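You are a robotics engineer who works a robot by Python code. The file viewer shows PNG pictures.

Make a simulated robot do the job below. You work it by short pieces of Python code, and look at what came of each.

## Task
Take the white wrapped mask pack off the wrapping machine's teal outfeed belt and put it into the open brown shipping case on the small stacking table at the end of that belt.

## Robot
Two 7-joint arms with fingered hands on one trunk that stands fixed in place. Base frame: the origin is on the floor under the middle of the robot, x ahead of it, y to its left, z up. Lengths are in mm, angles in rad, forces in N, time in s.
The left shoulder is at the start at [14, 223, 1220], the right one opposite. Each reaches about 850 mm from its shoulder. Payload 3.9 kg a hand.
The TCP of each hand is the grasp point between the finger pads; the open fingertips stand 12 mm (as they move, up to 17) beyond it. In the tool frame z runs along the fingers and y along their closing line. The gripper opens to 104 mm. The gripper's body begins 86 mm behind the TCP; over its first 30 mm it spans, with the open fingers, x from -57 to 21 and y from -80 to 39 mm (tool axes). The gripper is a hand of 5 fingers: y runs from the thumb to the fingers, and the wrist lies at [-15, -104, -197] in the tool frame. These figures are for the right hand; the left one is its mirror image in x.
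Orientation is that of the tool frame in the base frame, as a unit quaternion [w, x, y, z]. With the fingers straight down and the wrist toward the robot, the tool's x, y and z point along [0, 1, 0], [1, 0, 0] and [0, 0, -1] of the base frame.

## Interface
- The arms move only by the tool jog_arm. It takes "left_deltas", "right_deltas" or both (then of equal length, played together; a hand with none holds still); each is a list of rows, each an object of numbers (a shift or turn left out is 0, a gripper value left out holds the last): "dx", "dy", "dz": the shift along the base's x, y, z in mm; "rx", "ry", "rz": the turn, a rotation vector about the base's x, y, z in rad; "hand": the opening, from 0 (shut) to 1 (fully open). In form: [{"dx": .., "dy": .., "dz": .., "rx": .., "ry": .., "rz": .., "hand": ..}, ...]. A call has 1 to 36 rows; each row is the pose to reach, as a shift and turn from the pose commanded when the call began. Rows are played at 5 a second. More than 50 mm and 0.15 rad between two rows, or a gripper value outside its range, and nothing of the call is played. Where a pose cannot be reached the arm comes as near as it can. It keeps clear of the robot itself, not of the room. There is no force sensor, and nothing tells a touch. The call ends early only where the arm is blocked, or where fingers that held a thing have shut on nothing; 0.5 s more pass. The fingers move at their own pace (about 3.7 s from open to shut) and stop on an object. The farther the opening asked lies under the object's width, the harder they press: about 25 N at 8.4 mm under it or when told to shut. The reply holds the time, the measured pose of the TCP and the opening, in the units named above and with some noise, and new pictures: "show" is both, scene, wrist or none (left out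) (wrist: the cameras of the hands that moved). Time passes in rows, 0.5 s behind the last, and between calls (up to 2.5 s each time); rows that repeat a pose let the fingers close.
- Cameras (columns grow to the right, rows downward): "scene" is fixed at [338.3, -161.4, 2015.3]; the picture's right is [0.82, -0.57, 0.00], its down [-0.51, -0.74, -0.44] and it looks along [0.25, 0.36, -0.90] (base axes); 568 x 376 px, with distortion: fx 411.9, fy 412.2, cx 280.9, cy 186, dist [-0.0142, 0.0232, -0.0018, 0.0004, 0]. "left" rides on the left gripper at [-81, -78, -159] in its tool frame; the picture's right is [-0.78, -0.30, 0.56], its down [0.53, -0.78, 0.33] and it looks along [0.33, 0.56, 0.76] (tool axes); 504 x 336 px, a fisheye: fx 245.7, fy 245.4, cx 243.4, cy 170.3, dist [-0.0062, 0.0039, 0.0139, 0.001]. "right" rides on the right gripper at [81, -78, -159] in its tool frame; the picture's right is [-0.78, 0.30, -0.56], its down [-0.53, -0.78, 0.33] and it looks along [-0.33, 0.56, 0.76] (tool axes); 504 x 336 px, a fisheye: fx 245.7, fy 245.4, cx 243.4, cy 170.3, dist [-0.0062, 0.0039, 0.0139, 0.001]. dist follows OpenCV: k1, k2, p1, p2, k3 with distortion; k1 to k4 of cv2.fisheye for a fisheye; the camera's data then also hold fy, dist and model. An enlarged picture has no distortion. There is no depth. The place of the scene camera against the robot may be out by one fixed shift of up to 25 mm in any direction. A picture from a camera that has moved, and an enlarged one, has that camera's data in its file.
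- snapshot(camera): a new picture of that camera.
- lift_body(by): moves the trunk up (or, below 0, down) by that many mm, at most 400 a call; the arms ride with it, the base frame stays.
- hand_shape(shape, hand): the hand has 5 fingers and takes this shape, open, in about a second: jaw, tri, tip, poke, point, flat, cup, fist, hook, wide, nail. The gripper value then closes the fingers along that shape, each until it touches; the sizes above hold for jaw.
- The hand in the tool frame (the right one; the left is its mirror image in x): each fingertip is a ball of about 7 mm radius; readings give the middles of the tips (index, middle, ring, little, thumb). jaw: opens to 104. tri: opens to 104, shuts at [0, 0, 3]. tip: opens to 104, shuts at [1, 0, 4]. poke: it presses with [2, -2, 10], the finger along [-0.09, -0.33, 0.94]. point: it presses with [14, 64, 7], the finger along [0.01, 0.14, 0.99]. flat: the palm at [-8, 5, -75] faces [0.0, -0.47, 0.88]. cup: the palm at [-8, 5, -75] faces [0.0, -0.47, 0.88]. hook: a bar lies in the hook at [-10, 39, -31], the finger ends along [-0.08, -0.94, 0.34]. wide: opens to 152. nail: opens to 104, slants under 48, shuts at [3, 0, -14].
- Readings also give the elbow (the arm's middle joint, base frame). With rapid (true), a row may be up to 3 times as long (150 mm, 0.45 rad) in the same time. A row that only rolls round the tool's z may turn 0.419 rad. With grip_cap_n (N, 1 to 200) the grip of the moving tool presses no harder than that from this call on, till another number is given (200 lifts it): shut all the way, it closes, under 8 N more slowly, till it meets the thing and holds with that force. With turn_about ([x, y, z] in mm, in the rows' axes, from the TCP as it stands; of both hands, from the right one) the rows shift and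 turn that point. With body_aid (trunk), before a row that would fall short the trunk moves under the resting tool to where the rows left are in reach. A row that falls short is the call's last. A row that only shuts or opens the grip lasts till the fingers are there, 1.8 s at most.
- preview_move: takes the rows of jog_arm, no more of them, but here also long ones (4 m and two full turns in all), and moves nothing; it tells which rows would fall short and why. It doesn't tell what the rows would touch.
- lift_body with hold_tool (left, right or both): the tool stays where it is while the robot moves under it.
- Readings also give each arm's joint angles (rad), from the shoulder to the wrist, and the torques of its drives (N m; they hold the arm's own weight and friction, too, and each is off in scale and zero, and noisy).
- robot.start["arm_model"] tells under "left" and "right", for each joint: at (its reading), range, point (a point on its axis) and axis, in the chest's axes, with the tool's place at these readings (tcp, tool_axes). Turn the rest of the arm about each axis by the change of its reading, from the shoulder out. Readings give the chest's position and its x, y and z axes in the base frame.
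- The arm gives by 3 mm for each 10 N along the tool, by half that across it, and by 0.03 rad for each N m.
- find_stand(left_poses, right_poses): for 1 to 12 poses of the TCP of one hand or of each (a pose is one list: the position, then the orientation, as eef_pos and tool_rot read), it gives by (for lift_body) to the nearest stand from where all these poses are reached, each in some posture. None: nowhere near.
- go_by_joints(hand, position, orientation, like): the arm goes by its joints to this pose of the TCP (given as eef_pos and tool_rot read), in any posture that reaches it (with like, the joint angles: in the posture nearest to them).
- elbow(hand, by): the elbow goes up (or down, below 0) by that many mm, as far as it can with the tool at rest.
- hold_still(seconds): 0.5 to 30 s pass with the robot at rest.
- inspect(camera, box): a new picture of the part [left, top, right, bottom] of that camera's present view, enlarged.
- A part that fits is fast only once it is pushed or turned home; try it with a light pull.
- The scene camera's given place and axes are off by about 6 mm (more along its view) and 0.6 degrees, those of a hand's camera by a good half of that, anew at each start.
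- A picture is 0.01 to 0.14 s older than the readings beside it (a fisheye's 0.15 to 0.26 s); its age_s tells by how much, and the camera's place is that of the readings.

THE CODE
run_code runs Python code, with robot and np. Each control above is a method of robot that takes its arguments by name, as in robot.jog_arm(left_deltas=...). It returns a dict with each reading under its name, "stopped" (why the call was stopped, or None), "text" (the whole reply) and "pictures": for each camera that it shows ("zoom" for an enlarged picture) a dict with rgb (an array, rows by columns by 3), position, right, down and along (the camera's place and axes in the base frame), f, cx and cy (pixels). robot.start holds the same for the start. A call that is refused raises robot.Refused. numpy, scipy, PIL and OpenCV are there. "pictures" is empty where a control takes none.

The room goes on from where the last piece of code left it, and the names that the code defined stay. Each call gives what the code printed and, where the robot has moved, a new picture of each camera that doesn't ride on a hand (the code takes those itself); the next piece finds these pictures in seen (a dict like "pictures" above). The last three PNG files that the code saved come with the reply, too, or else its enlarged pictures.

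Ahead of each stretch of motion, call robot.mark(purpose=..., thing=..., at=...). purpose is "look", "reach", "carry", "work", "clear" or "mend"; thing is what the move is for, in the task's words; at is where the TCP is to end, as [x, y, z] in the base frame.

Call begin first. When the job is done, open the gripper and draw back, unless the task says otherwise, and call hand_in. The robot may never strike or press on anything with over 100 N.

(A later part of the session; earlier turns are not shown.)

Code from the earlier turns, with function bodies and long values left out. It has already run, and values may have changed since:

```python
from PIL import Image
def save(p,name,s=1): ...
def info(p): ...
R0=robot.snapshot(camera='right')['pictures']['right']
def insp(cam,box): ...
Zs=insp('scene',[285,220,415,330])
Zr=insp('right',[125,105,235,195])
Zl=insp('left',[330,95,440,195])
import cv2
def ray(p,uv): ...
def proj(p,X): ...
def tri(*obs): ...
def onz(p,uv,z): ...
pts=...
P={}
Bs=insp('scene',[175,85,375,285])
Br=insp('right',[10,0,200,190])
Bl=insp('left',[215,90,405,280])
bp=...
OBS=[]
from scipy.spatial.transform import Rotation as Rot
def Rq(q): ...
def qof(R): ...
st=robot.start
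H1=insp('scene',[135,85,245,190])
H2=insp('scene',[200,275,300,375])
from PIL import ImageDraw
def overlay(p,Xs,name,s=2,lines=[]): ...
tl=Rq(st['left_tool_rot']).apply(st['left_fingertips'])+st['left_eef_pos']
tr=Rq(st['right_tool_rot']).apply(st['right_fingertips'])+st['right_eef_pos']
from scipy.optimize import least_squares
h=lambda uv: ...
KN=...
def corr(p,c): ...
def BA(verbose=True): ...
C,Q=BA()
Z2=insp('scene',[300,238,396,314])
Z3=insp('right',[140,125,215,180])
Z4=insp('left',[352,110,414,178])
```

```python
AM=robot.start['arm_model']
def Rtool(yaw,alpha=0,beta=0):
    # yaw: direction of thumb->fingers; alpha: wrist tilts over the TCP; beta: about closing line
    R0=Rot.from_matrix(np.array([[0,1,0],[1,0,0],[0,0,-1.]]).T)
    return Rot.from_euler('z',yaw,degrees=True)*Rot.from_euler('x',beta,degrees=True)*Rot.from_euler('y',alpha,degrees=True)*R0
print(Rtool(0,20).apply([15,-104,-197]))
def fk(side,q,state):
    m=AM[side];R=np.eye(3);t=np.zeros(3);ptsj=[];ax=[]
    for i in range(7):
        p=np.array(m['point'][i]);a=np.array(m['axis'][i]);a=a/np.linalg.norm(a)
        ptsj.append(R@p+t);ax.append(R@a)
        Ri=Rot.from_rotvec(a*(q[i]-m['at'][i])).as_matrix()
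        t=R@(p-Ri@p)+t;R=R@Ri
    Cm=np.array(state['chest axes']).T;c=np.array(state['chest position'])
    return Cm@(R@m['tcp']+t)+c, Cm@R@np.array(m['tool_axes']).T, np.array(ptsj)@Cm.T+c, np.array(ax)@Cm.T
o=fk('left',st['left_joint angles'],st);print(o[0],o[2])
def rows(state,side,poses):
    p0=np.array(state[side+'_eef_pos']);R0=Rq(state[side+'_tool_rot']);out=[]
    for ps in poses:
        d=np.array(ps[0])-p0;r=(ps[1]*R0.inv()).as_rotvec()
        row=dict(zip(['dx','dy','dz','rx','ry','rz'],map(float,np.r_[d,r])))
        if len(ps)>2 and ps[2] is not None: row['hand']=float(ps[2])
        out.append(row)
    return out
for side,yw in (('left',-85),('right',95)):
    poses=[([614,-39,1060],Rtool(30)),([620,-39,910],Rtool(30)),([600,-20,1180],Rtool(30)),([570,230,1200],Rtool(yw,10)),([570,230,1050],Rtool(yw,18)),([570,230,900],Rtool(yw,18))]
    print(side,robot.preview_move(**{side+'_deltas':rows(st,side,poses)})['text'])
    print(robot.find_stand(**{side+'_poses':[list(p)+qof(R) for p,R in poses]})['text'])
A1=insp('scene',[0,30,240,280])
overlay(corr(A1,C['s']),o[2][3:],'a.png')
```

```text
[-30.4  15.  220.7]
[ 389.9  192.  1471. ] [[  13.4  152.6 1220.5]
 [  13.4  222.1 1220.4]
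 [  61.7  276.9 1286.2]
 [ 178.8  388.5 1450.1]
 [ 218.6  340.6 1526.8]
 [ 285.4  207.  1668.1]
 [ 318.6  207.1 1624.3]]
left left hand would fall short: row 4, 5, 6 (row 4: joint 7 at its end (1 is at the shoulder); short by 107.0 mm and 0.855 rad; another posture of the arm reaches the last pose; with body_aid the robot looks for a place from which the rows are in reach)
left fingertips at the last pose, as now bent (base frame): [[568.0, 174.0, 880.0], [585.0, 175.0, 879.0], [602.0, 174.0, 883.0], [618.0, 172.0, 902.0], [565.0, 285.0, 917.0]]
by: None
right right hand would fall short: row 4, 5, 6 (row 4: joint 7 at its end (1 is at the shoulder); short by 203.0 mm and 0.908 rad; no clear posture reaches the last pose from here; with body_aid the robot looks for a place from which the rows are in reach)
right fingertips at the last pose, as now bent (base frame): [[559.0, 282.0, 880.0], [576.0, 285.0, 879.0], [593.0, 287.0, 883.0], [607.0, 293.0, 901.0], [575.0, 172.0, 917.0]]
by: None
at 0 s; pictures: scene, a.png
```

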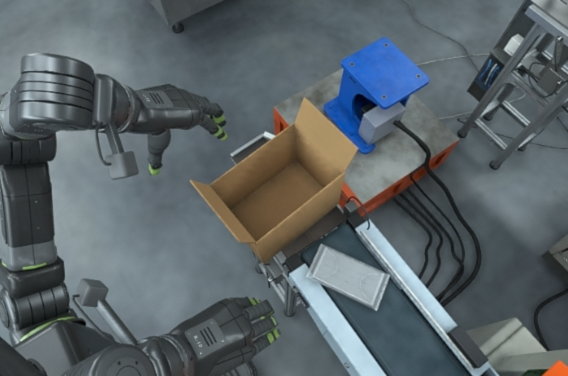

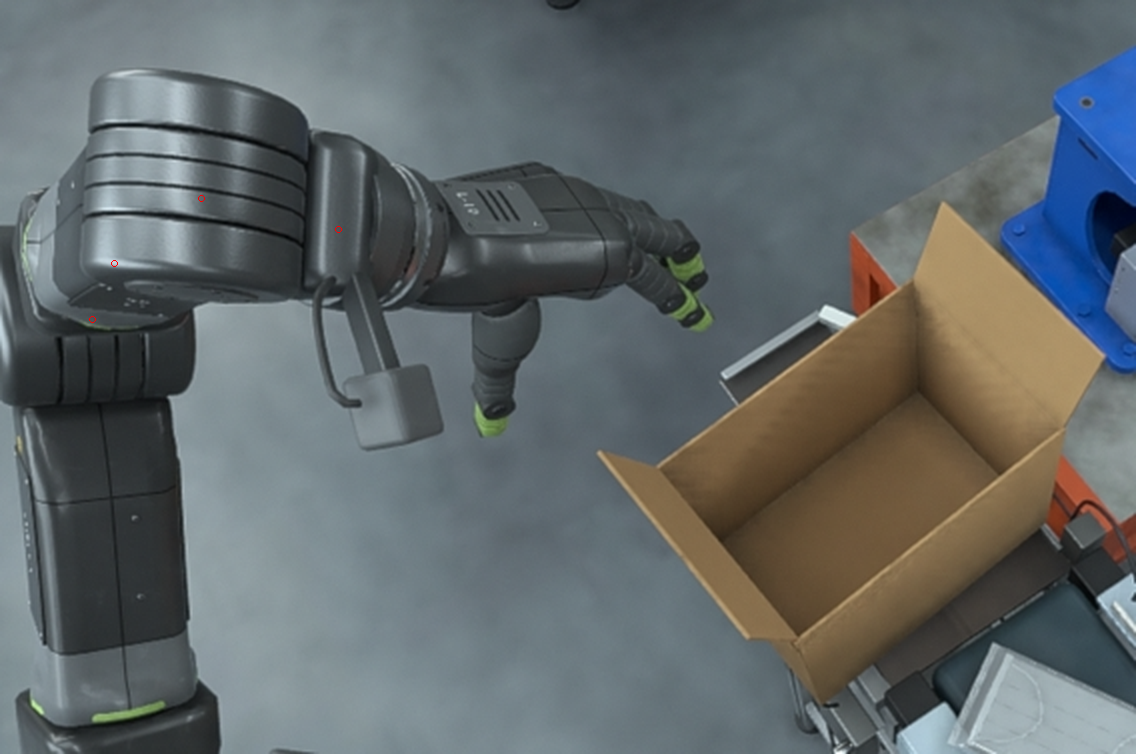

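```python
poses=[([614,-39,1060],Rtool(30)),([620,-39,910],Rtool(30)),([600,-20,1180],Rtool(50)),([590,230,1200],Rtool(95,10)),([590,230,1050],Rtool(95,18)),([590,230,900],Rtool(95,18))]
r=robot.preview_move(left_deltas=rows(st,'left',poses));print(r['text'],r.keys())
lo,hi=np.array(AM['left']['range']).T
def ik(p,R,q3,state,q0=None):
    q0=np.array(q0 if q0 is not None else [1.7,0.2,q3,0.8,-1,1,-1.5],float)
    def f(x):
        q=np.r_[x[:2],q3,x[2:]];t,M,_,_=fk('left',q,state)
        return np.r_[t-p,300*Rot.from_matrix(M@R.as_matrix().T).as_rotvec()]
    idx=[0,1,3,4,5,6]
    s=least_squares(f,np.clip(q0[idx],lo[idx]+.01,hi[idx]-.01),bounds=(lo[idx],hi[idx]))
    return np.r_[s.x[:2],q3,s.x[2:]],np.linalg.norm(s.fun)
def segd(a,b,c,d):
    t=np.linspace(0,1,80)[:,None];A=a+(b-a)*t;B=c+(d-c)*t
    return np.min(np.linalg.norm(A[:,None]-B[None],axis=2))
for up in (0,55):
  s2=dict(st);s2['chest position']=np.array(st['chest position'])+[0,0,up]
  for nm,p,R in [('pick',[614,-39,922],Rtool(30)),('put95',[590,240,915],Rtool(95,18)),('put75',[590,240,915],Rtool(78,18)),('put-85',[570,240,915],Rtool(-85,18))]:
    for q3 in (-1.4,-1.8,-2.2,-2.5):
        q,e=ik(np.array(p,float),R,q3,s2);J=fk('left',q,s2)[2]
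        print(up,nm,np.round(q,2).tolist(),round(e,1),'elb',J[3],'wr',J[5],'flap',round(segd(J[3],J[5],Q['flapNL'],Q['flapNR'])))
```

```text
every row is in reach
left fingertips at the last pose, as now bent (base frame): [[591.0, 283.0, 880.0], [574.0, 282.0, 879.0], [557.0, 283.0, 883.0], [542.0, 285.0, 902.0], [595.0, 172.0, 917.0]] dict_keys(['stopped', 'text', 'every row is in reach', 'left fingertips at the last pose, as now bent (base frame)', 'pictures'])
0 pick [1.31, -0.14, -1.4, 0.82, -2.56, 1.48, -1.63] 0.0 elb [ 323.7  155.5 1136.8] wr [ 515.9  -78.2 1119.2] flap 53
0 pick [1.49, -0.15, -1.8, 0.82, -2.16, 1.35, -1.5] 0.0 elb [ 332.5  154.1 1184.5] wr [ 515.9  -78.2 1119.2] flap 39
0 pick [1.65, -0.22, -2.2, 0.82, -1.76, 1.17, -1.42] 0.0 elb [ 329.5  133.9 1229.2] wr [ 515.9  -78.2 1119.2] flap 65
0 pick [1.75, -0.32, -2.5, 0.82, -1.44, 1.03, -1.42] 0.0 elb [ 319.5  108.6 1254.8] wr [ 515.9  -78.2 1119.2] flap 93
0 put95 [1.35, 0.44, -1.4, 1.0, -2.05, 1.72, -0.94] 0.0 elb [ 311.4  342.8 1154.5] wr [ 578.2  200.4 1134.8] flap 16
0 put95 [1.54, 0.43, -1.8, 1.0, -1.73, 1.55, -0.88] 0.0 elb [ 318.6  341.5 1202.2] wr [ 578.2  200.4 1134.8] flap 19
0 put95 [1.71, 0.36, -2.2, 1.0, -1.41, 1.36, -0.89] 0.0 elb [ 324.8  322.2 1247.9] wr [ 578.2  200.4 1134.8] flap 50
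0 put95 [1.81, 0.26, -2.5, 1.0, -1.13, 1.22, -0.93] 0.0 elb [ 328.3  295.3 1277.5] wr [ 578.2  200.4 1134.8] flap 67
0 put75 [1.35, 0.48, -1.4, 1.08, -2.09, 1.65, -1.2] 0.0 elb [ 305.2  356.7 1153.3] wr [ 567.2  205.5 1134.8] flap 17
0 put75 [1.54, 0.48, -1.8, 1.08, -1.79, 1.47, -1.13] 0.0 elb [ 312.9  355.4 1203.8] wr [ 567.2  205.5 1134.8] flap 18
0 put75 [1.73, 0.4, -2.2, 1.08, -1.48, 1.27, -1.12] 0.0 elb [ 319.9  335.2 1252.6] wr [ 567.2  205.5 1134.8] flap 50
0 put75 [1.84, 0.3, -2.5, 1.08, -1.21, 1.12, -1.15] 0.0 elb [ 324.   306.5 1284.9] wr [ 567.2  205.5 1134.8] flap 67
0 put-85 [1.23, 0.78, -1.4, 1.88, -2.18, 1.21, -3.0] 218.0 elb [ 246.2  438.  1137.3] wr [ 405.9  180.5 1131.1] flap 32
0 put-85 [1.49, 0.76, -1.8, 1.82, -2.12, 0.96, -3.0] 193.1 elb [ 262.8  433.8 1193. ] wr [ 416.4  185.8 1110.9] flap 36
0 put-85 [1.75, 0.68, -2.2, 1.77, -2.04, 0.67, -3.0] 171.1 elb [ 276.8  415.3 1252.7] wr [ 425.5  201.  1098.3] flap 21
0 put-85 [1.92, 0.57, -2.5, 1.74, -1.96, 0.41, -3.0] 155.3 elb [ 286.1  387.4 1298.3] wr [ 431.6  218.3 1093.2] flap 8
55 pick [1.22, -0.19, -1.4, 0.7, -2.63, 1.37, -1.63] 0.0 elb [ 311.6  140.9 1165. ] wr [ 515.9  -78.2 1119.2] flap 58
55 pick [1.37, -0.19, -1.8, 0.7, -2.24, 1.27, -1.5] 0.0 elb [ 322.8  139.8 1203.1] wr [ 515.9  -78.2 1119.2] flap 55
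55 pick [1.51, -0.26, -2.2, 0.7, -1.84, 1.12, -1.42] 0.0 elb [ 324.4  123.6 1239.6] wr [ 515.9  -78.2 1119.2] flap 77
55 pick [1.59, -0.33, -2.5, 0.7, -1.53, 1.0, -1.41] 0.0 elb [ 319.   103.2 1261.2] wr [ 515.9  -78.2 1119.2] flap 99
55 put95 [1.27, 0.4, -1.4, 0.92, -2.1, 1.62, -0.96] 0.0 elb [ 308.8  330.8 1182.3] wr [ 578.2  200.4 1134.8] flap 4
55 put95 [1.44, 0.39, -1.8, 0.92, -1.78, 1.46, -0.9] 0.0 elb [ 319.5  329.6 1225.6] wr [ 578.2  200.4 1134.8] flap 35
55 put95 [1.59, 0.33, -2.2, 0.92, -1.44, 1.29, -0.89] 0.0 elb [ 329.1  311.6 1266.8] wr [ 578.2  200.4 1134.8] flap 62
55 put95 [1.69, 0.24, -2.5, 0.92, -1.16, 1.16, -0.93] 0.0 elb [ 334.7  286.8 1293.2] wr [ 578.2  200.4 1134.8] flap 77
55 put75 [1.26, 0.45, -1.4, 1.0, -2.15, 1.55, -1.2] 0.0 elb [ 302.4  345.7 1180.9] wr [ 567.2  205.5 1134.8] flap 2
55 put75 [1.44, 0.44, -1.8, 1.0, -1.84, 1.39, -1.13] 0.0 elb [ 314.2  344.4 1227.5] wr [ 567.2  205.5 1134.8] flap 33
55 put75 [1.61, 0.37, -2.2, 1.0, -1.52, 1.2, -1.11] 0.0 elb [ 325.   325.3 1272.2] wr [ 567.2  205.5 1134.8] flap 62
55 put75 [1.71, 0.27, -2.5, 1.0, -1.25, 1.05, -1.14] 0.0 elb [ 331.6  298.5 1301.3] wr [ 567.2  205.5 1134.8] flap 77
55 put-85 [1.1, 0.78, -1.4, 1.83, -2.32, 1.1, -3.0] 219.2 elb [ 233.7  437.6 1162.4] wr [ 402.8  188.2 1129.7] flap 32
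55 put-85 [1.37, 0.75, -1.8, 1.75, -2.24, 0.86, -3.0] 189.5 elb [ 259.5  431.3 1216.8] wr [ 416.4  194.  1112.1] flap 30
55 put-85 [1.63, 0.67, -2.2, 1.68, -2.13, 0.59, -3.0] 163.6 elb [ 281.5  411.5 1275.2] wr [ 428.4  209.9 1103.1] flap 11
55 put-85 [1.79, 0.55, -2.5, 1.65, -2.03, 0.34, -3.0] 145.6 elb [ 296.1  383.1 1319.3] wr [ 436.8  226.9 1101. ] flap 5
at 0 s; pictures: scene
```

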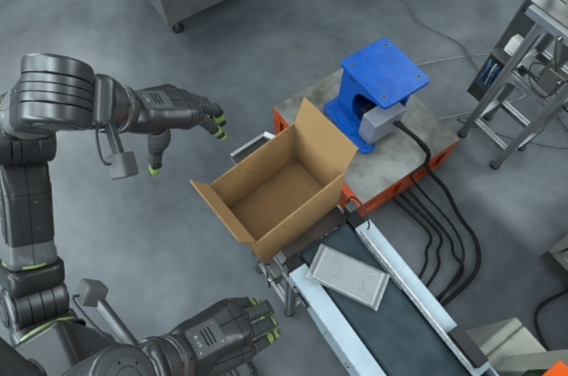

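```python
pre=np.array([614,-41,1030.]);Rg=Rtool(29.7)
qpre,e=ik(pre,Rg,-2.42,st);print(qpre.round(2).tolist(),e)
q0=np.array(st['left_joint angles'])
Jr=fk('right',st['right_joint angles'],st)[2]
rh=np.vstack([tr,R0['position'],Jr[5],Rq(st['right_tool_rot']).apply([[20,40,-90],[20,-60,-90],[10,70,-40]])+st['right_eef_pos']])
for t in np.linspace(0,1,11):
    q=q0+(qpre-q0)*t;p,M,J,_=fk('left',q,st);cam=p+M@[-81,-78,-159]
    dr=min(min(segd(J[3],J[5],x,x),segd(J[5],p,x,x),segd(J[1],J[3],x,x)) for x in rh)
    print(round(t,1),p,'elb',J[3],'flap',round(min(segd(J[3],J[5],Q['flapNL'],Q['flapNR']),segd(p,J[5],Q['flapNL'],Q['flapNR']))),'rim',round(segd(p,J[5],Q['rimNR'],Q['rimFR'])),'righthand',round(dr),round(np.linalg.norm(rh-cam,axis=1).min()))
```

```text
[1.97, -0.28, -2.42, 0.89, -1.32, 1.12, -1.53] 2.833369666823308e-13
0.0 [ 389.9  192.  1471. ] elb [ 178.8  388.5 1450.1] flap 307 rim 391 righthand 207 139
0.1 [ 431.3  157.8 1435.1] elb [ 201.3  363.  1449.8] flap 273 rim 348 righthand 197 150
0.2 [ 468.6  126.6 1393.7] elb [ 222.7  336.6 1445.9] flap 240 rim 305 righthand 186 126
0.3 [ 501.2   98.6 1348.2] elb [ 242.5  309.6 1438.7] flap 211 rim 262 righthand 168 128
0.4 [ 529.3   73.9 1300.1] elb [ 260.3  282.  1428.4] flap 193 rim 220 righthand 154 139
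0.5 [ 552.9   52.  1250.8] elb [ 275.6  254.3 1415.3] flap 189 rim 183 righthand 142 171
0.6 [ 572.2   32.5 1201.8] elb [ 288.2  226.4 1399.9] flap 197 rim 155 righthand 143 206
0.7 [ 587.7   14.6 1154.4] elb [ 297.9  198.8 1382.5] flap 208 rim 142 righthand 145 238
0.8 [ 599.6   -2.9 1109.4] elb [ 304.4  171.5 1363.6] flap 185 rim 146 righthand 149 271
0.9 [ 608.3  -21.  1067.8] elb [ 307.7  144.7 1343.6] flap 164 rim 165 righthand 155 302
1.0 [ 614.  -41. 1030.] elb [ 307.5  118.6 1323.1] flap 150 rim 191 righthand 162 331
at 0 s; pictures: none, as the robot has not moved
```

```python
robot.mark(purpose='reach',thing='white wrapped mask pack',at=pre.tolist())
r=robot.hand_shape(shape='wide',hand='left')
r=robot.go_by_joints(hand='left',position=pre.tolist(),orientation=qof(Rg),like=qpre.tolist());print(r['text']);cur=r
L1=robot.snapshot(camera='left')['pictures']['left'];save(L1,'l.png',2)
R1=robot.snapshot(camera='right')['pictures']['right'];save(R1,'r.png',2)
```

```text
t: 3.8
left_eef_pos: [613.3, -41.0, 1030.5]
left_tool_rot: [-0.002, 0.504, 0.864, 0.0]
left_opening: 151.7
left_shape: wide
left_fingertips: [[-6.4, 82.2, -14.2], [10.3, 83.1, -12.4], [27.6, 83.9, -17.7], [45.2, 76.0, -36.0], [-0.4, -84.2, -14.8]]
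left_joint angles: [1.731, -0.126, -1.834, 0.904, -1.932, 1.433, -1.545]
left_joint torques: [19.68, 0.49, 5.45, -1.25, -0.73, 0.13, -0.01]
left_elbow: [334.9, 164.6, 1261.4]
right_eef_pos: [298.9, -61.0, 1414.3]
right_tool_rot: [-0.001, 0.708, 0.707, 0.0]
right_opening: 104.0
right_shape: jaw
right_fingertips: [[5.4, 57.7, 2.0], [-10.9, 59.2, 4.2], [-28.5, 58.2, -0.5], [-43.3, 56.6, -19.1], [0.3, -59.0, 2.3]]
right_joint angles: [2.447, 0.403, -1.185, 1.655, -1.309, 2.012, -1.791]
right_joint torques: [6.92, 0.11, 5.44, -5.12, -0.64, -0.23, -0.01]
right_elbow: [209.7, -334.8, 1457.8]
trunk travel left (down, up): [-334.0, 57.0]
chest position: [-25.5, -2.2, 1220.0]
chest axes: [[0.9999, 0.0, -0.0145], [0.0, 1.0, 0.0008], [0.0145, -0.0008, 0.9999]]
at 4 s; pictures: scene, l.png, r.png
```

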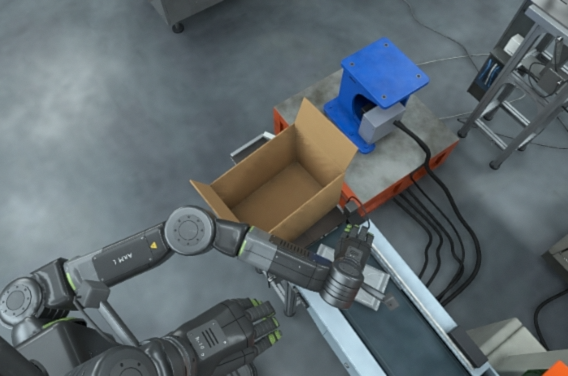

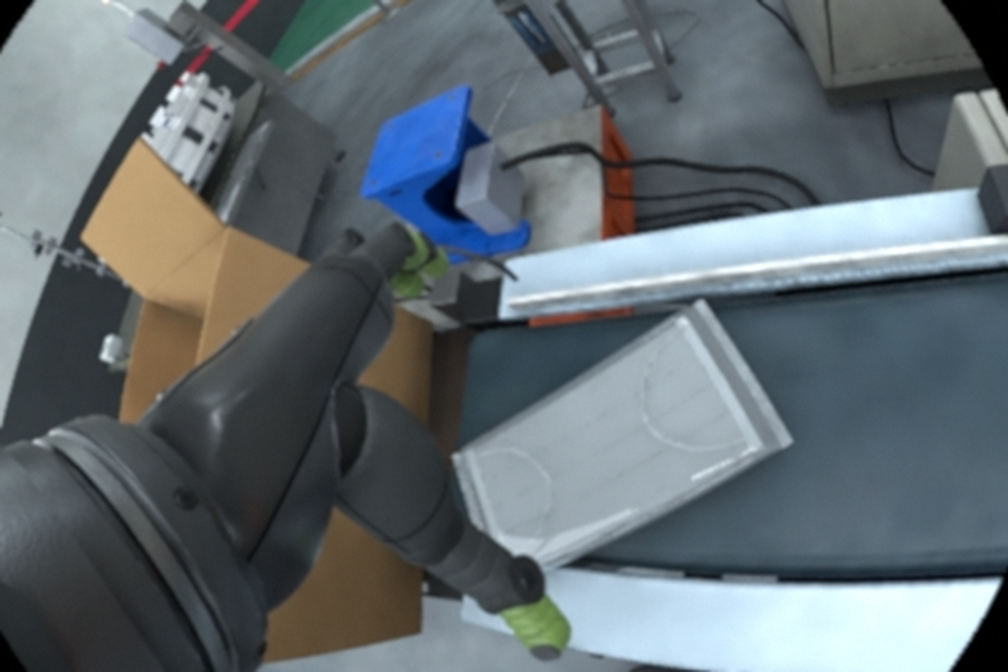

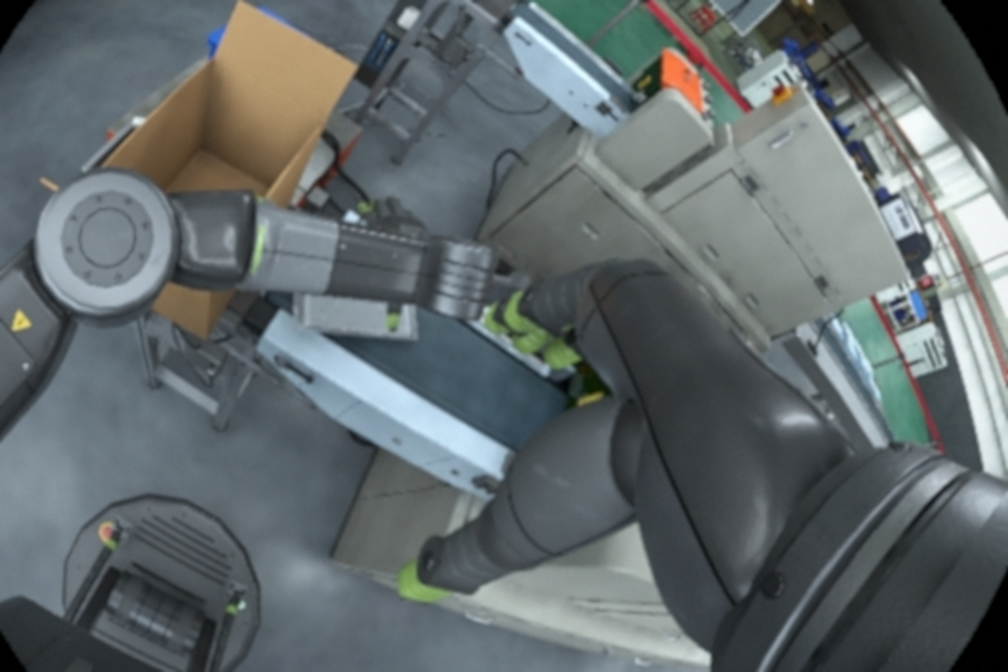

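```python
E1=insp('left',[215,115,410,310]);save(E1,'a.png',2)
E2=insp('left',[30,55,150,175]);save(E2,'b.png',2)
E3=insp('left',[190,230,330,335]);save(E3,'c.png',2)
for k in ['A','B','C','D','rod_end']: print(k,proj(corr(E1,C['l']),Q[k])*2)
for k in ['flapFL','flapFR','rimFL','rimFR']: print(k,proj(corr(E2,C['l']),Q[k])*2)
for k in ['botNR','nearcover_out']: print(k,proj(corr(E3,C['l']),Q[k])*2)
```

```text
A [[ 48.  492.8]]
B [[130.4 801.8]]
C [[810.1 501.4]]
D [[560.5 179.9]]
rod_end [[165.5 192.2]]
flapFL [[222.8 556.7]]
flapFR [[427.4 272.4]]
rimFL [[535.6 757.5]]
rimFR [[815.5 592.5]]
botNR [[111.8 722.6]]
nearcover_out [[267.1 655.1]]
at 4 s; pictures: a.png, b.png, c.png
```

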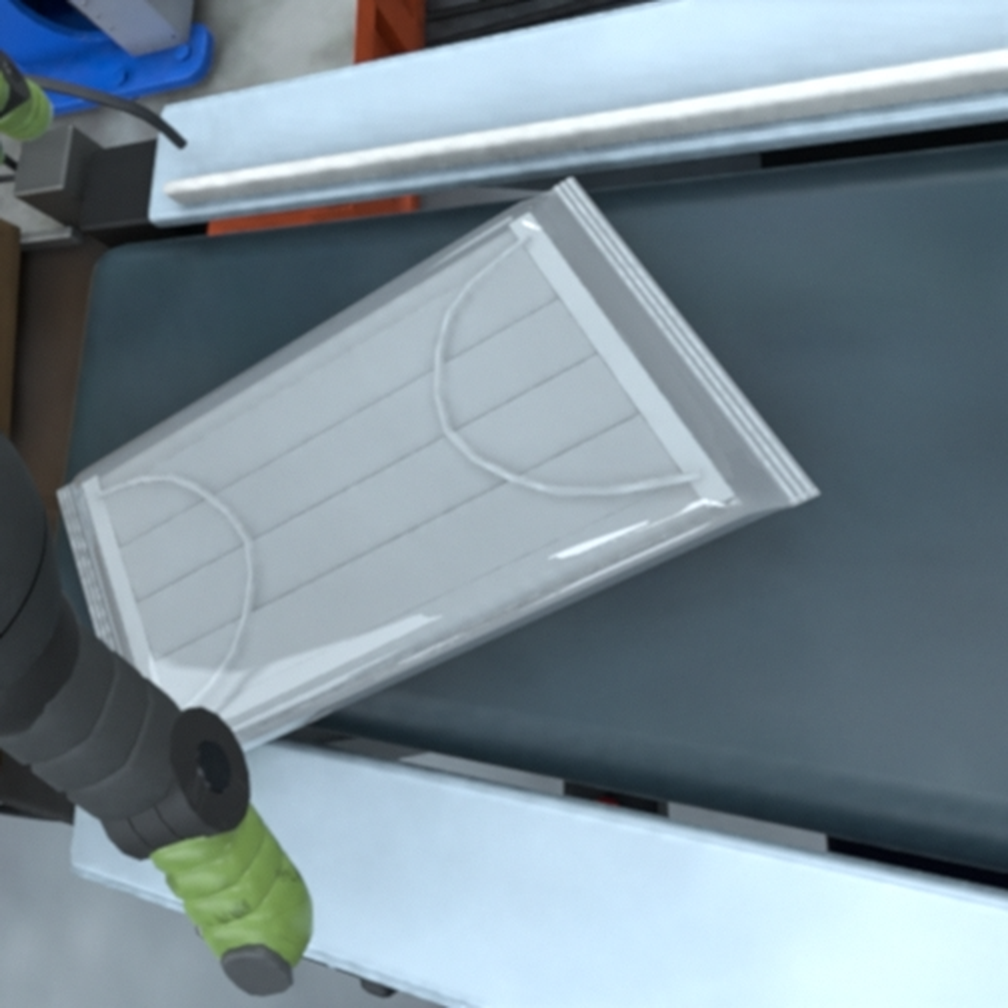

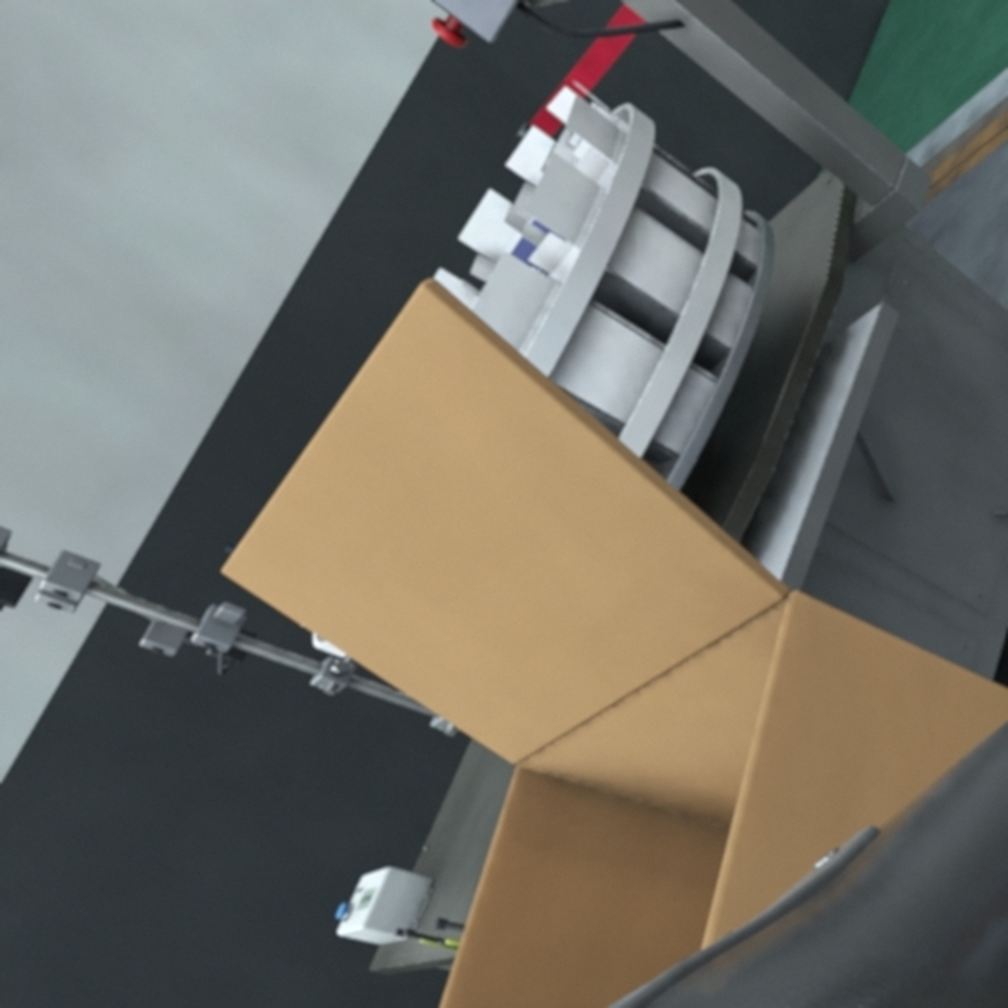

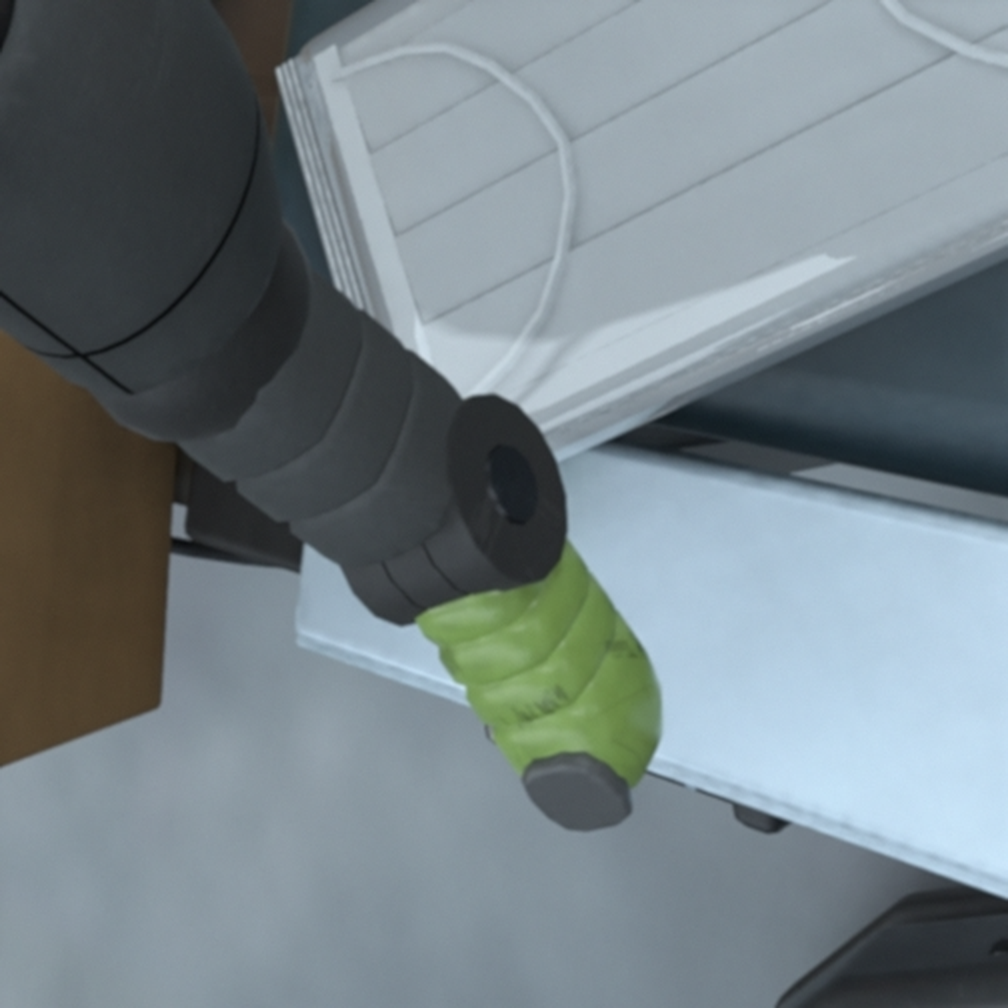

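```python
OBS=[o for o in OBS if o[0] not in list('ABCD')]
new={'A':[(300,55),(123,265),(41,786),(57,491)],'B':[(150,383),(126,674),(459,953),None],'C':[(855,722),(940,745),(911,231),(820,493)],'D':[(983,367),(904,389),(450,134),(571,177)],
'mA':[(350,118),(222,314),(124,729),(101,493)],'mB':[(241,368),(224,613),(441,846),None],'mC':[(808,637),(879,677),(806,270),(696,477)],'mD':[(908,369),None,(461,192),(529,239)],
'p1':[(332,185),(234,393),(209,750),(120,546)],'p3':[(287,312),(235,540),(362,806),(161,658)],'p4':[(868,436),(851,472),(535,225),(558,297)],'p6':[(823,562),(861,609),(703,260),(641,412)]}
for k,v in new.items():
    for c,p,uv in zip('srlm',(Z2,Z3,Z4,E1),v):
        if uv: OBS.append((k,c,p,h(uv)))
    P.setdefault(k,np.array([614,-40,925.]))
OBS+=[('rod_end','m',E1,h((169,189))),('flapFL','m',E2,h((222,571))),('flapFR','m',E2,h((429,279))),('rimFL','m',E2,h((516,766))),('rimFR','m',E2,h((797,590))),('botNR','m',E3,h((160,705))),('nearcover_out','m',E3,h((297,640)))]
P.update(Q)
def BA2():
    names=sorted({o[0] for o in OBS});cs='srlmn'
    def un(x): return {c:x[6*i:6*i+6] for i,c in enumerate(cs)},{n:x[30+3*i:33+3*i] for i,n in enumerate(names)}
    def f(x):
        C,Q=un(x);r=[];CC=dict(C);CC['m']=C['l']+C['m'];CC['l']=C['l']+C['n']
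        for k,c,p,uv in OBS:
            o,d=ray(corr(p,CC[c]),uv);v=Q[k]-o
            sg=np.hypot(np.linalg.norm(v)/p['f']*.7,1.5 if k[:3] in('rim','fla','flo','bot','nea','rod') else .2)
            r+=list(np.cross(v,d)/sg)
        for X,c,p,uv in KN:
            o,d=ray(corr(p,CC[c]),uv);r+=list(np.cross(X-o,d)/2.0)
        r+=list(C['s'][:3]/14)+list(C['s'][3:]/0.008)
        for c in 'rl': r+=list(C[c][:3]/3)+list(C[c][3:]/0.005)
        for c in 'mn': r+=list(C[c][:3]/1.5)+list(C[c][3:]/0.003)
        for g,s in [(['rimNL','rimFL','rimFR','rimNR'],1.5),(list('ABCD'),1.5),(['nearcover_in','nearcover_out'],2)]:
            z=np.array([Q[k][2] for k in g]);r+=list((z-z.mean())/s)
        r+=list((Q['rimNR']-Q['botNR'])[:2]/3)+list((Q['rimFL']-Q['floorFL'])[:2]/4)
        return np.array(r)
    x0=np.concatenate([np.zeros(30)]+[P[n] for n in names])
    s=least_squares(f,x0,x_scale=np.r_[np.tile([1,1,1,.001,.001,.001],5),np.ones(3*len(names))],max_nfev=15)
    C,Q=un(s.x);cov=np.linalg.inv(s.jac.T@s.jac);_,E=un(np.sqrt(np.diag(cov)))
    print(s.cost)
    for c in C: print(c,C[c][:3],np.degrees(C[c][3:]).round(2).tolist())
    for n in names: print(n,Q[n],E[n])
    return C,Q
C,Q=BA2()
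```

```text
143.02262076378628
s [-8.9  0.3 -8.8] [-0.0, -0.8, -0.15]
r [ 3.7 -2.9 -5.7] [0.03, -0.27, 0.01]
l [-7.1  2.3 -6.3] [-0.13, -0.08, 0.14]
m [-0.7 -0.5  0.2] [-0.06, -0.02, 0.08]
n [-1.   1.  -1.8] [0.01, -0.01, -0.03]
A [609.8  78.3 920. ] [2.  1.8 3.1]
B [520.   26.2 921.2] [1.9 1.8 3.3]
C [ 621.2 -149.9  920. ] [2.2 2.  3.3]
D [710.3 -97.6 920.1] [2.4 2.  3.3]
botNR [452.3 132.8 863.9] [2.1 2.2 4.2]
flapFL [ 736.8  356.1 1182.3] [2.7 2.9 3. ]
flapFR [ 754.5  161.4 1182.8] [2.5 2.  2.7]
flapNL [ 386.5  325.1 1161.5] [2.3 4.6 7.9]
flapNR [ 403.8  130.  1160.1] [2.  2.1 6.1]
floorFL [712.6 346.9 894.6] [3.7 3.2 6.7]
mA [609.4  54.3 925.8] [2.  1.8 3.1]
mB [542.   15.4 928.1] [2.  1.8 3.3]
mC [ 622.5 -125.8  928.9] [2.1 2.  3.3]
mD [690.  -87.2 927.1] [2.3 2.  3.4]
nearcover_in [542.5  59.3 908. ] [2.4 2.1 4.3]
nearcover_out [491.1  59.7 907.7] [2.1 2.  3.7]
p1 [592.6  41.8 927.4] [2.  1.8 3. ]
p3 [561.2  22.2 925.1] [1.9 1.8 3. ]
p4 [670.9 -94.4 927.8] [2.3 1.9 3.3]
p6 [ 639.1 -113.8  926.2] [2.2 2.  3.3]
rimFL [ 707.7  353.2 1095.7] [2.6 2.5 3. ]
rimFR [ 726.6  157.3 1095.6] [2.4 2.1 2.8]
rimNL [ 422.8  323.1 1094. ] [2.  2.5 3.2]
rimNR [ 439.9  130.  1092.9] [1.8 1.9 3.2]
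rod_end [725.1  43.8 919.8] [2.8 2.1 4.1]
at 4 s; pictures: none, as the robot has not moved
```

```python
Cm=C['l']+C['m']
tl1=Rq(cur['left_tool_rot']).apply(cur['left_fingertips'])+cur['left_eef_pos']
print(proj(corr(E3,C['l']),tl1[4])*2,proj(E3,tl1[4])*2)
def rep(r):
    print(r['stopped'],r['t'],r['left_eef_pos'],r['left_tool_rot'],r['left_opening'],r['left_fingertips'],r['left_joint angles'],r['left_joint torques'],r['left_elbow'],r['chest position'],sep='\n ')
    J=fk('left',r['left_joint angles'],r)[2];print(' flap',segd(J[3],J[5],Q['flapNL'],Q['flapNR']))
robot.mark(purpose='reach',thing='white wrapped mask pack',at=[617,-39,922])
cur=robot.elbow(hand='left',by=62);rep(cur)
cmd={'left_eef_pos':pre.copy(),'left_tool_rot':qof(Rg)}
```

```text
[[656.  689.6]] [[588.5 765.1]]
None
 5.1
 [614.9, -41.0, 1031.2]
 [-0.002, 0.504, 0.864, 0.0]
 151.7
 [[-6.4, 82.2, -14.2], [10.3, 83.1, -12.4], [27.6, 83.9, -17.7], [45.2, 76.0, -36.0], [-0.4, -84.2, -14.8]]
 [1.936, -0.239, -2.306, 0.901, -1.438, 1.183, -1.517]
 [18.47, 2.56, 3.83, -4.26, -0.76, 0.21, -0.04]
 [314.0, 130.6, 1317.8]
 [-24.9, -2.4, 1220.5]
 flap 147.91573987341113
at 5 s; pictures: scene
```

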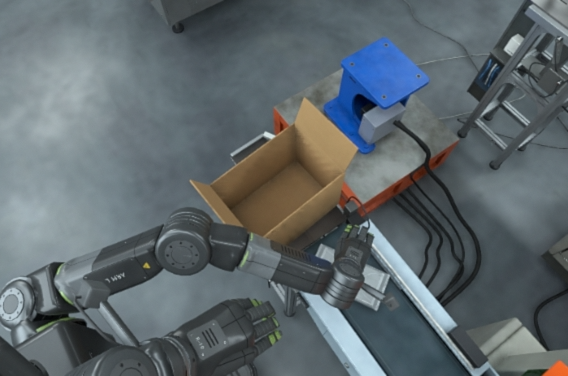

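```python
KN+= [(tl1[4],'m',E3,h((586,735)))]*3
OBS=[o for o in OBS if not (o[0]=='botNR' and o[1]=='l')]
P.update(Q)
import inspect as _i
_ls=least_squares
def least_squares(f,x0,**k):
    if 'x_scale' in k: k.update(loss='soft_l1',max_nfev=40)
    return _ls(f,x0,**k)
C,Q=BA2()
CC=dict(C);CC['m']=C['l']+C['m'];CC['l']=C['l']+C['n']
for k,c,p,uv in OBS:
    o,d=ray(corr(p,CC[c]),uv);e=np.linalg.norm(np.cross(Q[k]-o,d))
    if e>2: print(k,c,round(e,1),end='; ')
for X,c,p,uv in KN:
    o,d=ray(corr(p,CC[c]),uv);print(c,np.linalg.norm(np.cross(X-o,d)).round(1),end='; ')
print(np.mean([Q[k] for k in 'ABCD'],0))
```

```text
73.24316553008276
s [-14.7  -1.6  -7.1] [-0.26, -0.27, -0.22]
r [ 3.6 -1.7 -0.6] [-0.01, -0.13, 0.04]
l [-1.5  1.3 -4.5] [0.02, -0.09, 0.09]
m [ 1.  -0.8  0.3] [-0.01, 0.04, 0.04]
n [-1.8  1.3 -1.2] [0.02, -0.08, -0.01]
A [614.   74.4 912.9] [1.4 1.7 3.1]
B [523.7  22.2 914. ] [1.4 1.7 3.4]
C [ 625.4 -155.1  912.6] [1.5 1.6 3.4]
D [ 715.3 -102.6  912.7] [1.7 1.7 3.5]
botNR [456.7 129.1 856. ] [2.1 2.7 4.8]
flapFL [ 740.6  353.6 1177.1] [2.7 3.  3.4]
flapFR [ 758.3  158.4 1177.9] [2.1 2.  3. ]
flapNL [ 388.6  321.6 1157.9] [2.3 4.9 8.4]
flapNR [ 405.2  126.6 1158.6] [2.  2.2 6.5]
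floorFL [717.9 343.6 887. ] [4.9 4.3 9.4]
mA [613.7  50.3 918.8] [1.4 1.7 3.1]
mB [545.6  11.2 921.6] [1.5 1.7 3.5]
mC [ 626.7 -130.8  921.9] [1.5 1.6 3.4]
mD [694.7 -92.1 920.1] [1.7 1.7 3.6]
nearcover_in [546.4  55.4 900.6] [2.  2.  4.3]
nearcover_out [494.6  55.9 900.4] [1.7 2.  3.7]
p1 [596.6  37.8 920.5] [1.4 1.7 3. ]
p3 [564.9  18.4 918.5] [1.4 1.7 3. ]
p4 [675.9 -99.4 919.3] [1.6 1.6 3.6]
p6 [ 643.4 -118.7  918.9] [1.5 1.6 3.4]
rimFL [ 711.4  350.3 1090.7] [2.4 2.6 3.3]
rimFR [ 730.4  153.8 1090.7] [2.  2.1 3.2]
rimNL [ 425.4  319.4 1089.8] [2.  3.1 3.7]
rimNR [ 441.1  127.1 1089.5] [1.7 2.1 3.7]
rod_end [730.   39.6 913.1] [2.4 2.  4.4]
rimNL r 4.1; rimNL l 2.4; rimFL r 2.3; rimFR r 2.0; rimNR s 3.4; rimNR r 4.2; botNR s 2.0; botNR r 4.0; s 4.0; s 1.1; s 0.6; s 2.9; r 0.9; r 0.6; r 24.6; r 13.2; m 0.8; m 0.8; m 0.8; [619.6 -40.3 913.1]
at 5 s; pictures: none, as the robot has not moved
```

```python
KN[6]=(tl[2],'r',Br,h((495,174)));KN[7]=(tl[1],'r',Br,h((548,247)))
P.update(Q);C,Q=BA2()
pc=np.mean([Q[k] for k in 'ABCD'],0);print(pc)
ax=Q['A']+Q['B']-Q['C']-Q['D'];print(np.degrees(np.arctan2(ax[1],ax[0]))-90)
for q3 in(-2.1,-2.3,-2.45):
    q,e=ik(pc+[2,-3,2],Rg,q3,cur);J=fk('left',q,cur)[2];print(q.round(2).tolist(),e,J[3],segd(J[3],J[5],Q['flapNL'],Q['flapNR']))
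```

```text
45.381148097256045
s [-15.1  -1.7  -5.4] [-0.3, -0.23, -0.18]
r [ 3.7 -1.5  1.1] [-0.04, -0.17, 0.08]
l [-1.1  1.4 -3.8] [0.02, -0.07, 0.13]
m [ 0.9 -0.6  0.1] [-0.02, 0.05, 0.06]
n [-1.4  1.  -0.8] [0.03, -0.08, -0.01]
A [613.9  74.  912.6] [1.4 1.7 3. ]
B [523.6  21.9 913.7] [1.4 1.6 3.3]
C [ 625.1 -155.3  912.1] [1.5 1.6 3.2]
D [ 714.9 -102.9  912.1] [1.6 1.6 3.3]
botNR [456.8 128.6 855.9] [2.1 2.7 4.7]
flapFL [ 740.7  352.7 1176.2] [2.7 2.9 3.2]
flapFR [ 758.1  157.7 1177.1] [2.  2.  2.8]
flapNL [ 389.1  320.9 1157.4] [2.3 4.8 8.3]
flapNR [ 405.4  126.1 1158.6] [2.  2.1 6.4]
floorFL [718.  342.7 886.4] [4.9 4.2 9.3]
mA [613.5  49.8 918.4] [1.4 1.6 2.9]
mB [545.4  10.9 921.4] [1.5 1.6 3.4]
mC [ 626.4 -130.9  921.5] [1.4 1.6 3.3]
mD [694.4 -92.4 919.6] [1.7 1.6 3.5]
nearcover_in [546.3  55.  900.4] [2.  1.9 4.2]
nearcover_out [494.6  55.5 900.1] [1.7 1.9 3.6]
p1 [596.5  37.4 920.2] [1.4 1.6 2.9]
p3 [564.8  18.1 918.2] [1.4 1.6 2.9]
p4 [675.6 -99.6 918.8] [1.6 1.6 3.5]
p6 [ 643.2 -118.9  918.4] [1.5 1.6 3.3]
rimFL [ 711.5  349.4 1090. ] [2.4 2.5 3.2]
rimFR [ 730.3  153.2 1090. ] [2.  2.  3.1]
rimNL [ 425.8  318.9 1089. ] [1.9 3.  3.5]
rimNR [ 441.3  126.6 1088.8] [1.7 2.1 3.6]
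rod_end [729.7  39.1 912.6] [2.4 2.  4.3]
[619.4 -40.6 912.6]
29.774902145704132
[1.58, -0.22, -2.1, 0.74, -1.86, 1.2, -1.47] 2.875119071228947e-13 [ 330.2  130.3 1209.2] 61.15497681006618
[1.65, -0.27, -2.3, 0.74, -1.65, 1.11, -1.45] 2.4524270975232813e-12 [ 326.5  117.6 1227. ] 76.46520569894265
[1.69, -0.32, -2.45, 0.74, -1.49, 1.05, -1.45] 1.7387143301820535e-13 [ 322.1  106.1 1238.1] 88.7934100323856
at 5 s; pictures: none, as the robot has not moved
```

```python
def jog(poses,**k):
    global cur,cmd
    cur=robot.jog_arm(left_deltas=rows(cmd,'left',poses),**k)
    cmd={'left_eef_pos':np.array(poses[-1][0],float),'left_tool_rot':qof(poses[-1][1])}
    rep(cur)
    if cur['stopped'] or 'short' in cur['text']: print(cur['text'])
robot.mark(purpose='reach',thing='white wrapped mask pack',at=[620,-42,915])
tg=np.array([620,-42,945.])
jog([(pre+(tg-pre)*t,Rg,1-.16*t) for t in (.15,.4,.65,.87,1)])
F1=insp('left',[175,95,460,335]);
overlay(corr(F1,C['l']+C['m']),[Q[k] for k in ['A','B','C','D','mC','mD','p4','p6','rod_end']]+list(Rq(cur['left_tool_rot']).apply(cur['left_fingertips'])+cur['left_eef_pos']),'a.png')
L2=robot.snapshot(camera='left')['pictures']['left']
overlay(corr(L2,C['l']+C['m']),[Q[k] for k in ['A','B','C','D','mC','mD','p4','p6','rod_end']]+list(Rq(cur['left_tool_rot']).apply(cur['left_fingertips'])+cur['left_eef_pos']),'b.png')
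```

```text
None
 6.5
 [619.0, -41.2, 946.3]
 [-0.002, 0.504, 0.864, 0.0]
 129.1
 [[-6.4, 69.6, -4.0], [11.4, 70.2, -3.6], [27.2, 71.1, -6.7], [42.5, 67.9, -27.5], [-0.7, -71.7, -5.8]]
 [1.665, -0.204, -2.107, 0.817, -1.801, 1.227, -1.468]
 [19.88, 0.36, 4.29, -2.09, -0.73, 0.11, 0.03]
 [331.9, 135.8, 1238.6]
 [-24.7, -1.9, 1220.8]
 flap 74.75358942732213
at 7 s; pictures: scene, a.png, b.png
```

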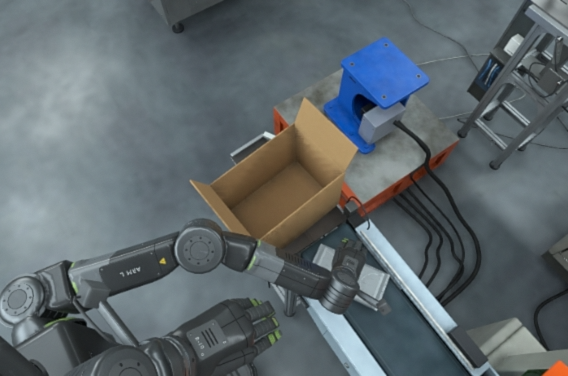

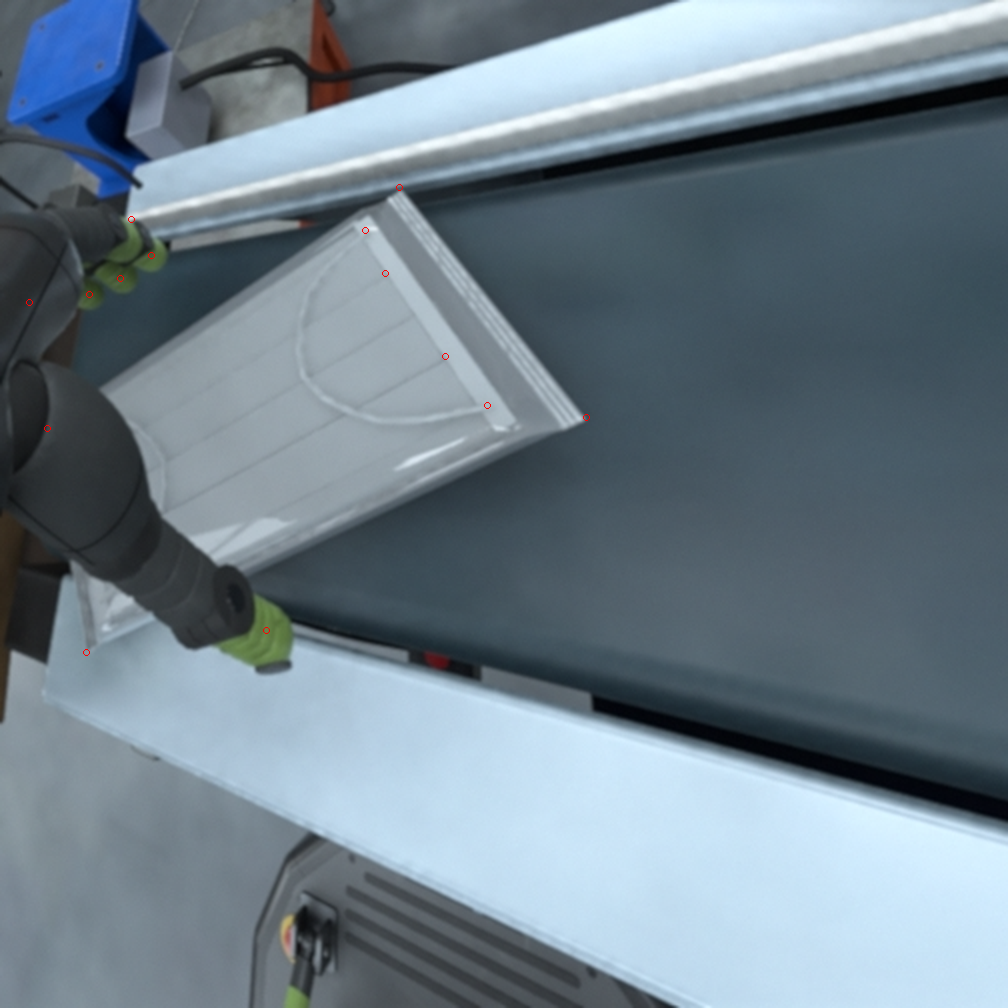

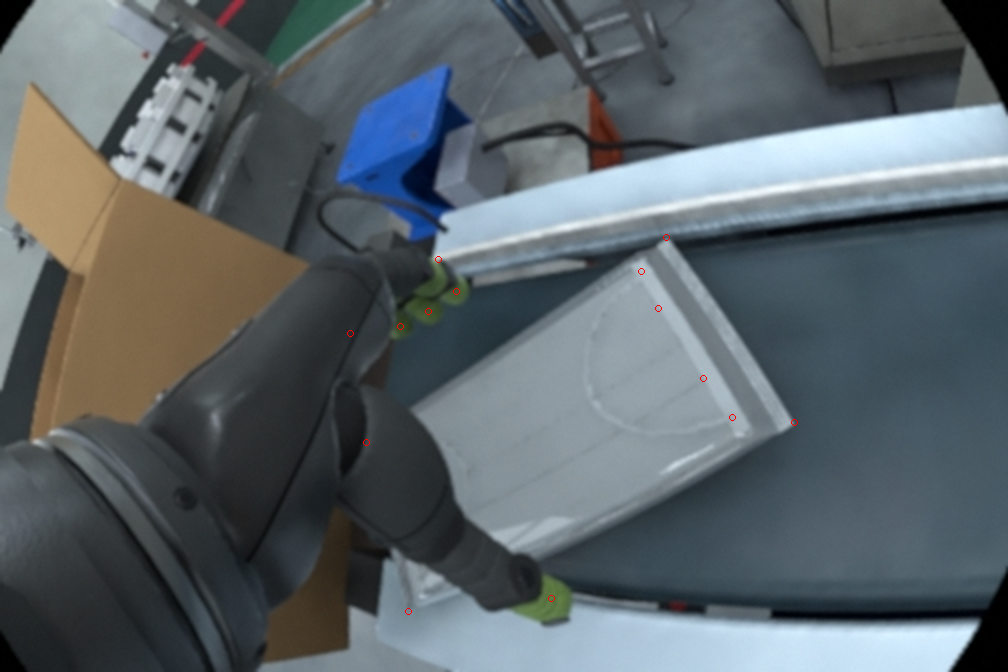

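```python
def jac(q,state):
    p,M,J,A=fk('left',q,state);return p,M,np.vstack([np.cross(A,p-J).T/1000,A.T])
def simpinv(q,poses,state):
    q=np.array(q,float)
    for pp,R in poses:
        for i in range(60):
            p,M,Jm=jac(q,state);e=np.r_[(pp-p)/1000,Rot.from_matrix(R.as_matrix()@M.T).as_rotvec()]
            n=np.linalg.norm(e)
            if n<1e-5:break
            q+=np.linalg.pinv(Jm)@e*min(1,.01/n)
    return q
print(simpinv([1.936,-0.239,-2.306,0.901,-1.438,1.183,-1.517],[(tg,Rg)],cur).round(3).tolist())
r=robot.snapshot(camera='right');print(r['text'])
R2=r['pictures']['right'];J=fk('left',cur['left_joint angles'],cur)[2]
G=insp('right',[0,70,260,200])
overlay(corr(G,C['r']),list(J[3:])+[Q['flapNR'],Q['flapNL']],'a.png')
G2=insp('scene',[150,170,400,330])
overlay(corr(G2,C['s']),list(J[3:])+[Q['flapNR'],Q['flapNL']],'b.png')
print(J,fk('left',cur['left_joint angles'],cur)[3].round(2).tolist(),G2['f'])
```

```text
[1.757, -0.282, -2.389, 0.81, -1.51, 1.089, -1.455]
taken
[[  14.9  151.  1221.1]
 [  14.9  220.5 1221.1]
 [ 110.8  200.6 1228.9]
 [ 332.   137.3 1236.3]
 [ 403.4   73.1 1212.7]
 [ 520.8  -81.6 1145.1]
 [ 549.6  -65.1 1101.2]] [[-0.0, -1.0, -0.0], [-0.08, -0.0, 1.0], [-0.98, 0.2, -0.08], [0.17, 0.5, -0.85], [-0.57, 0.75, 0.33], [0.74, 0.3, 0.6], [-0.52, -0.3, 0.8]] 932.9
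at 7 s; pictures: a.png, b.png
```

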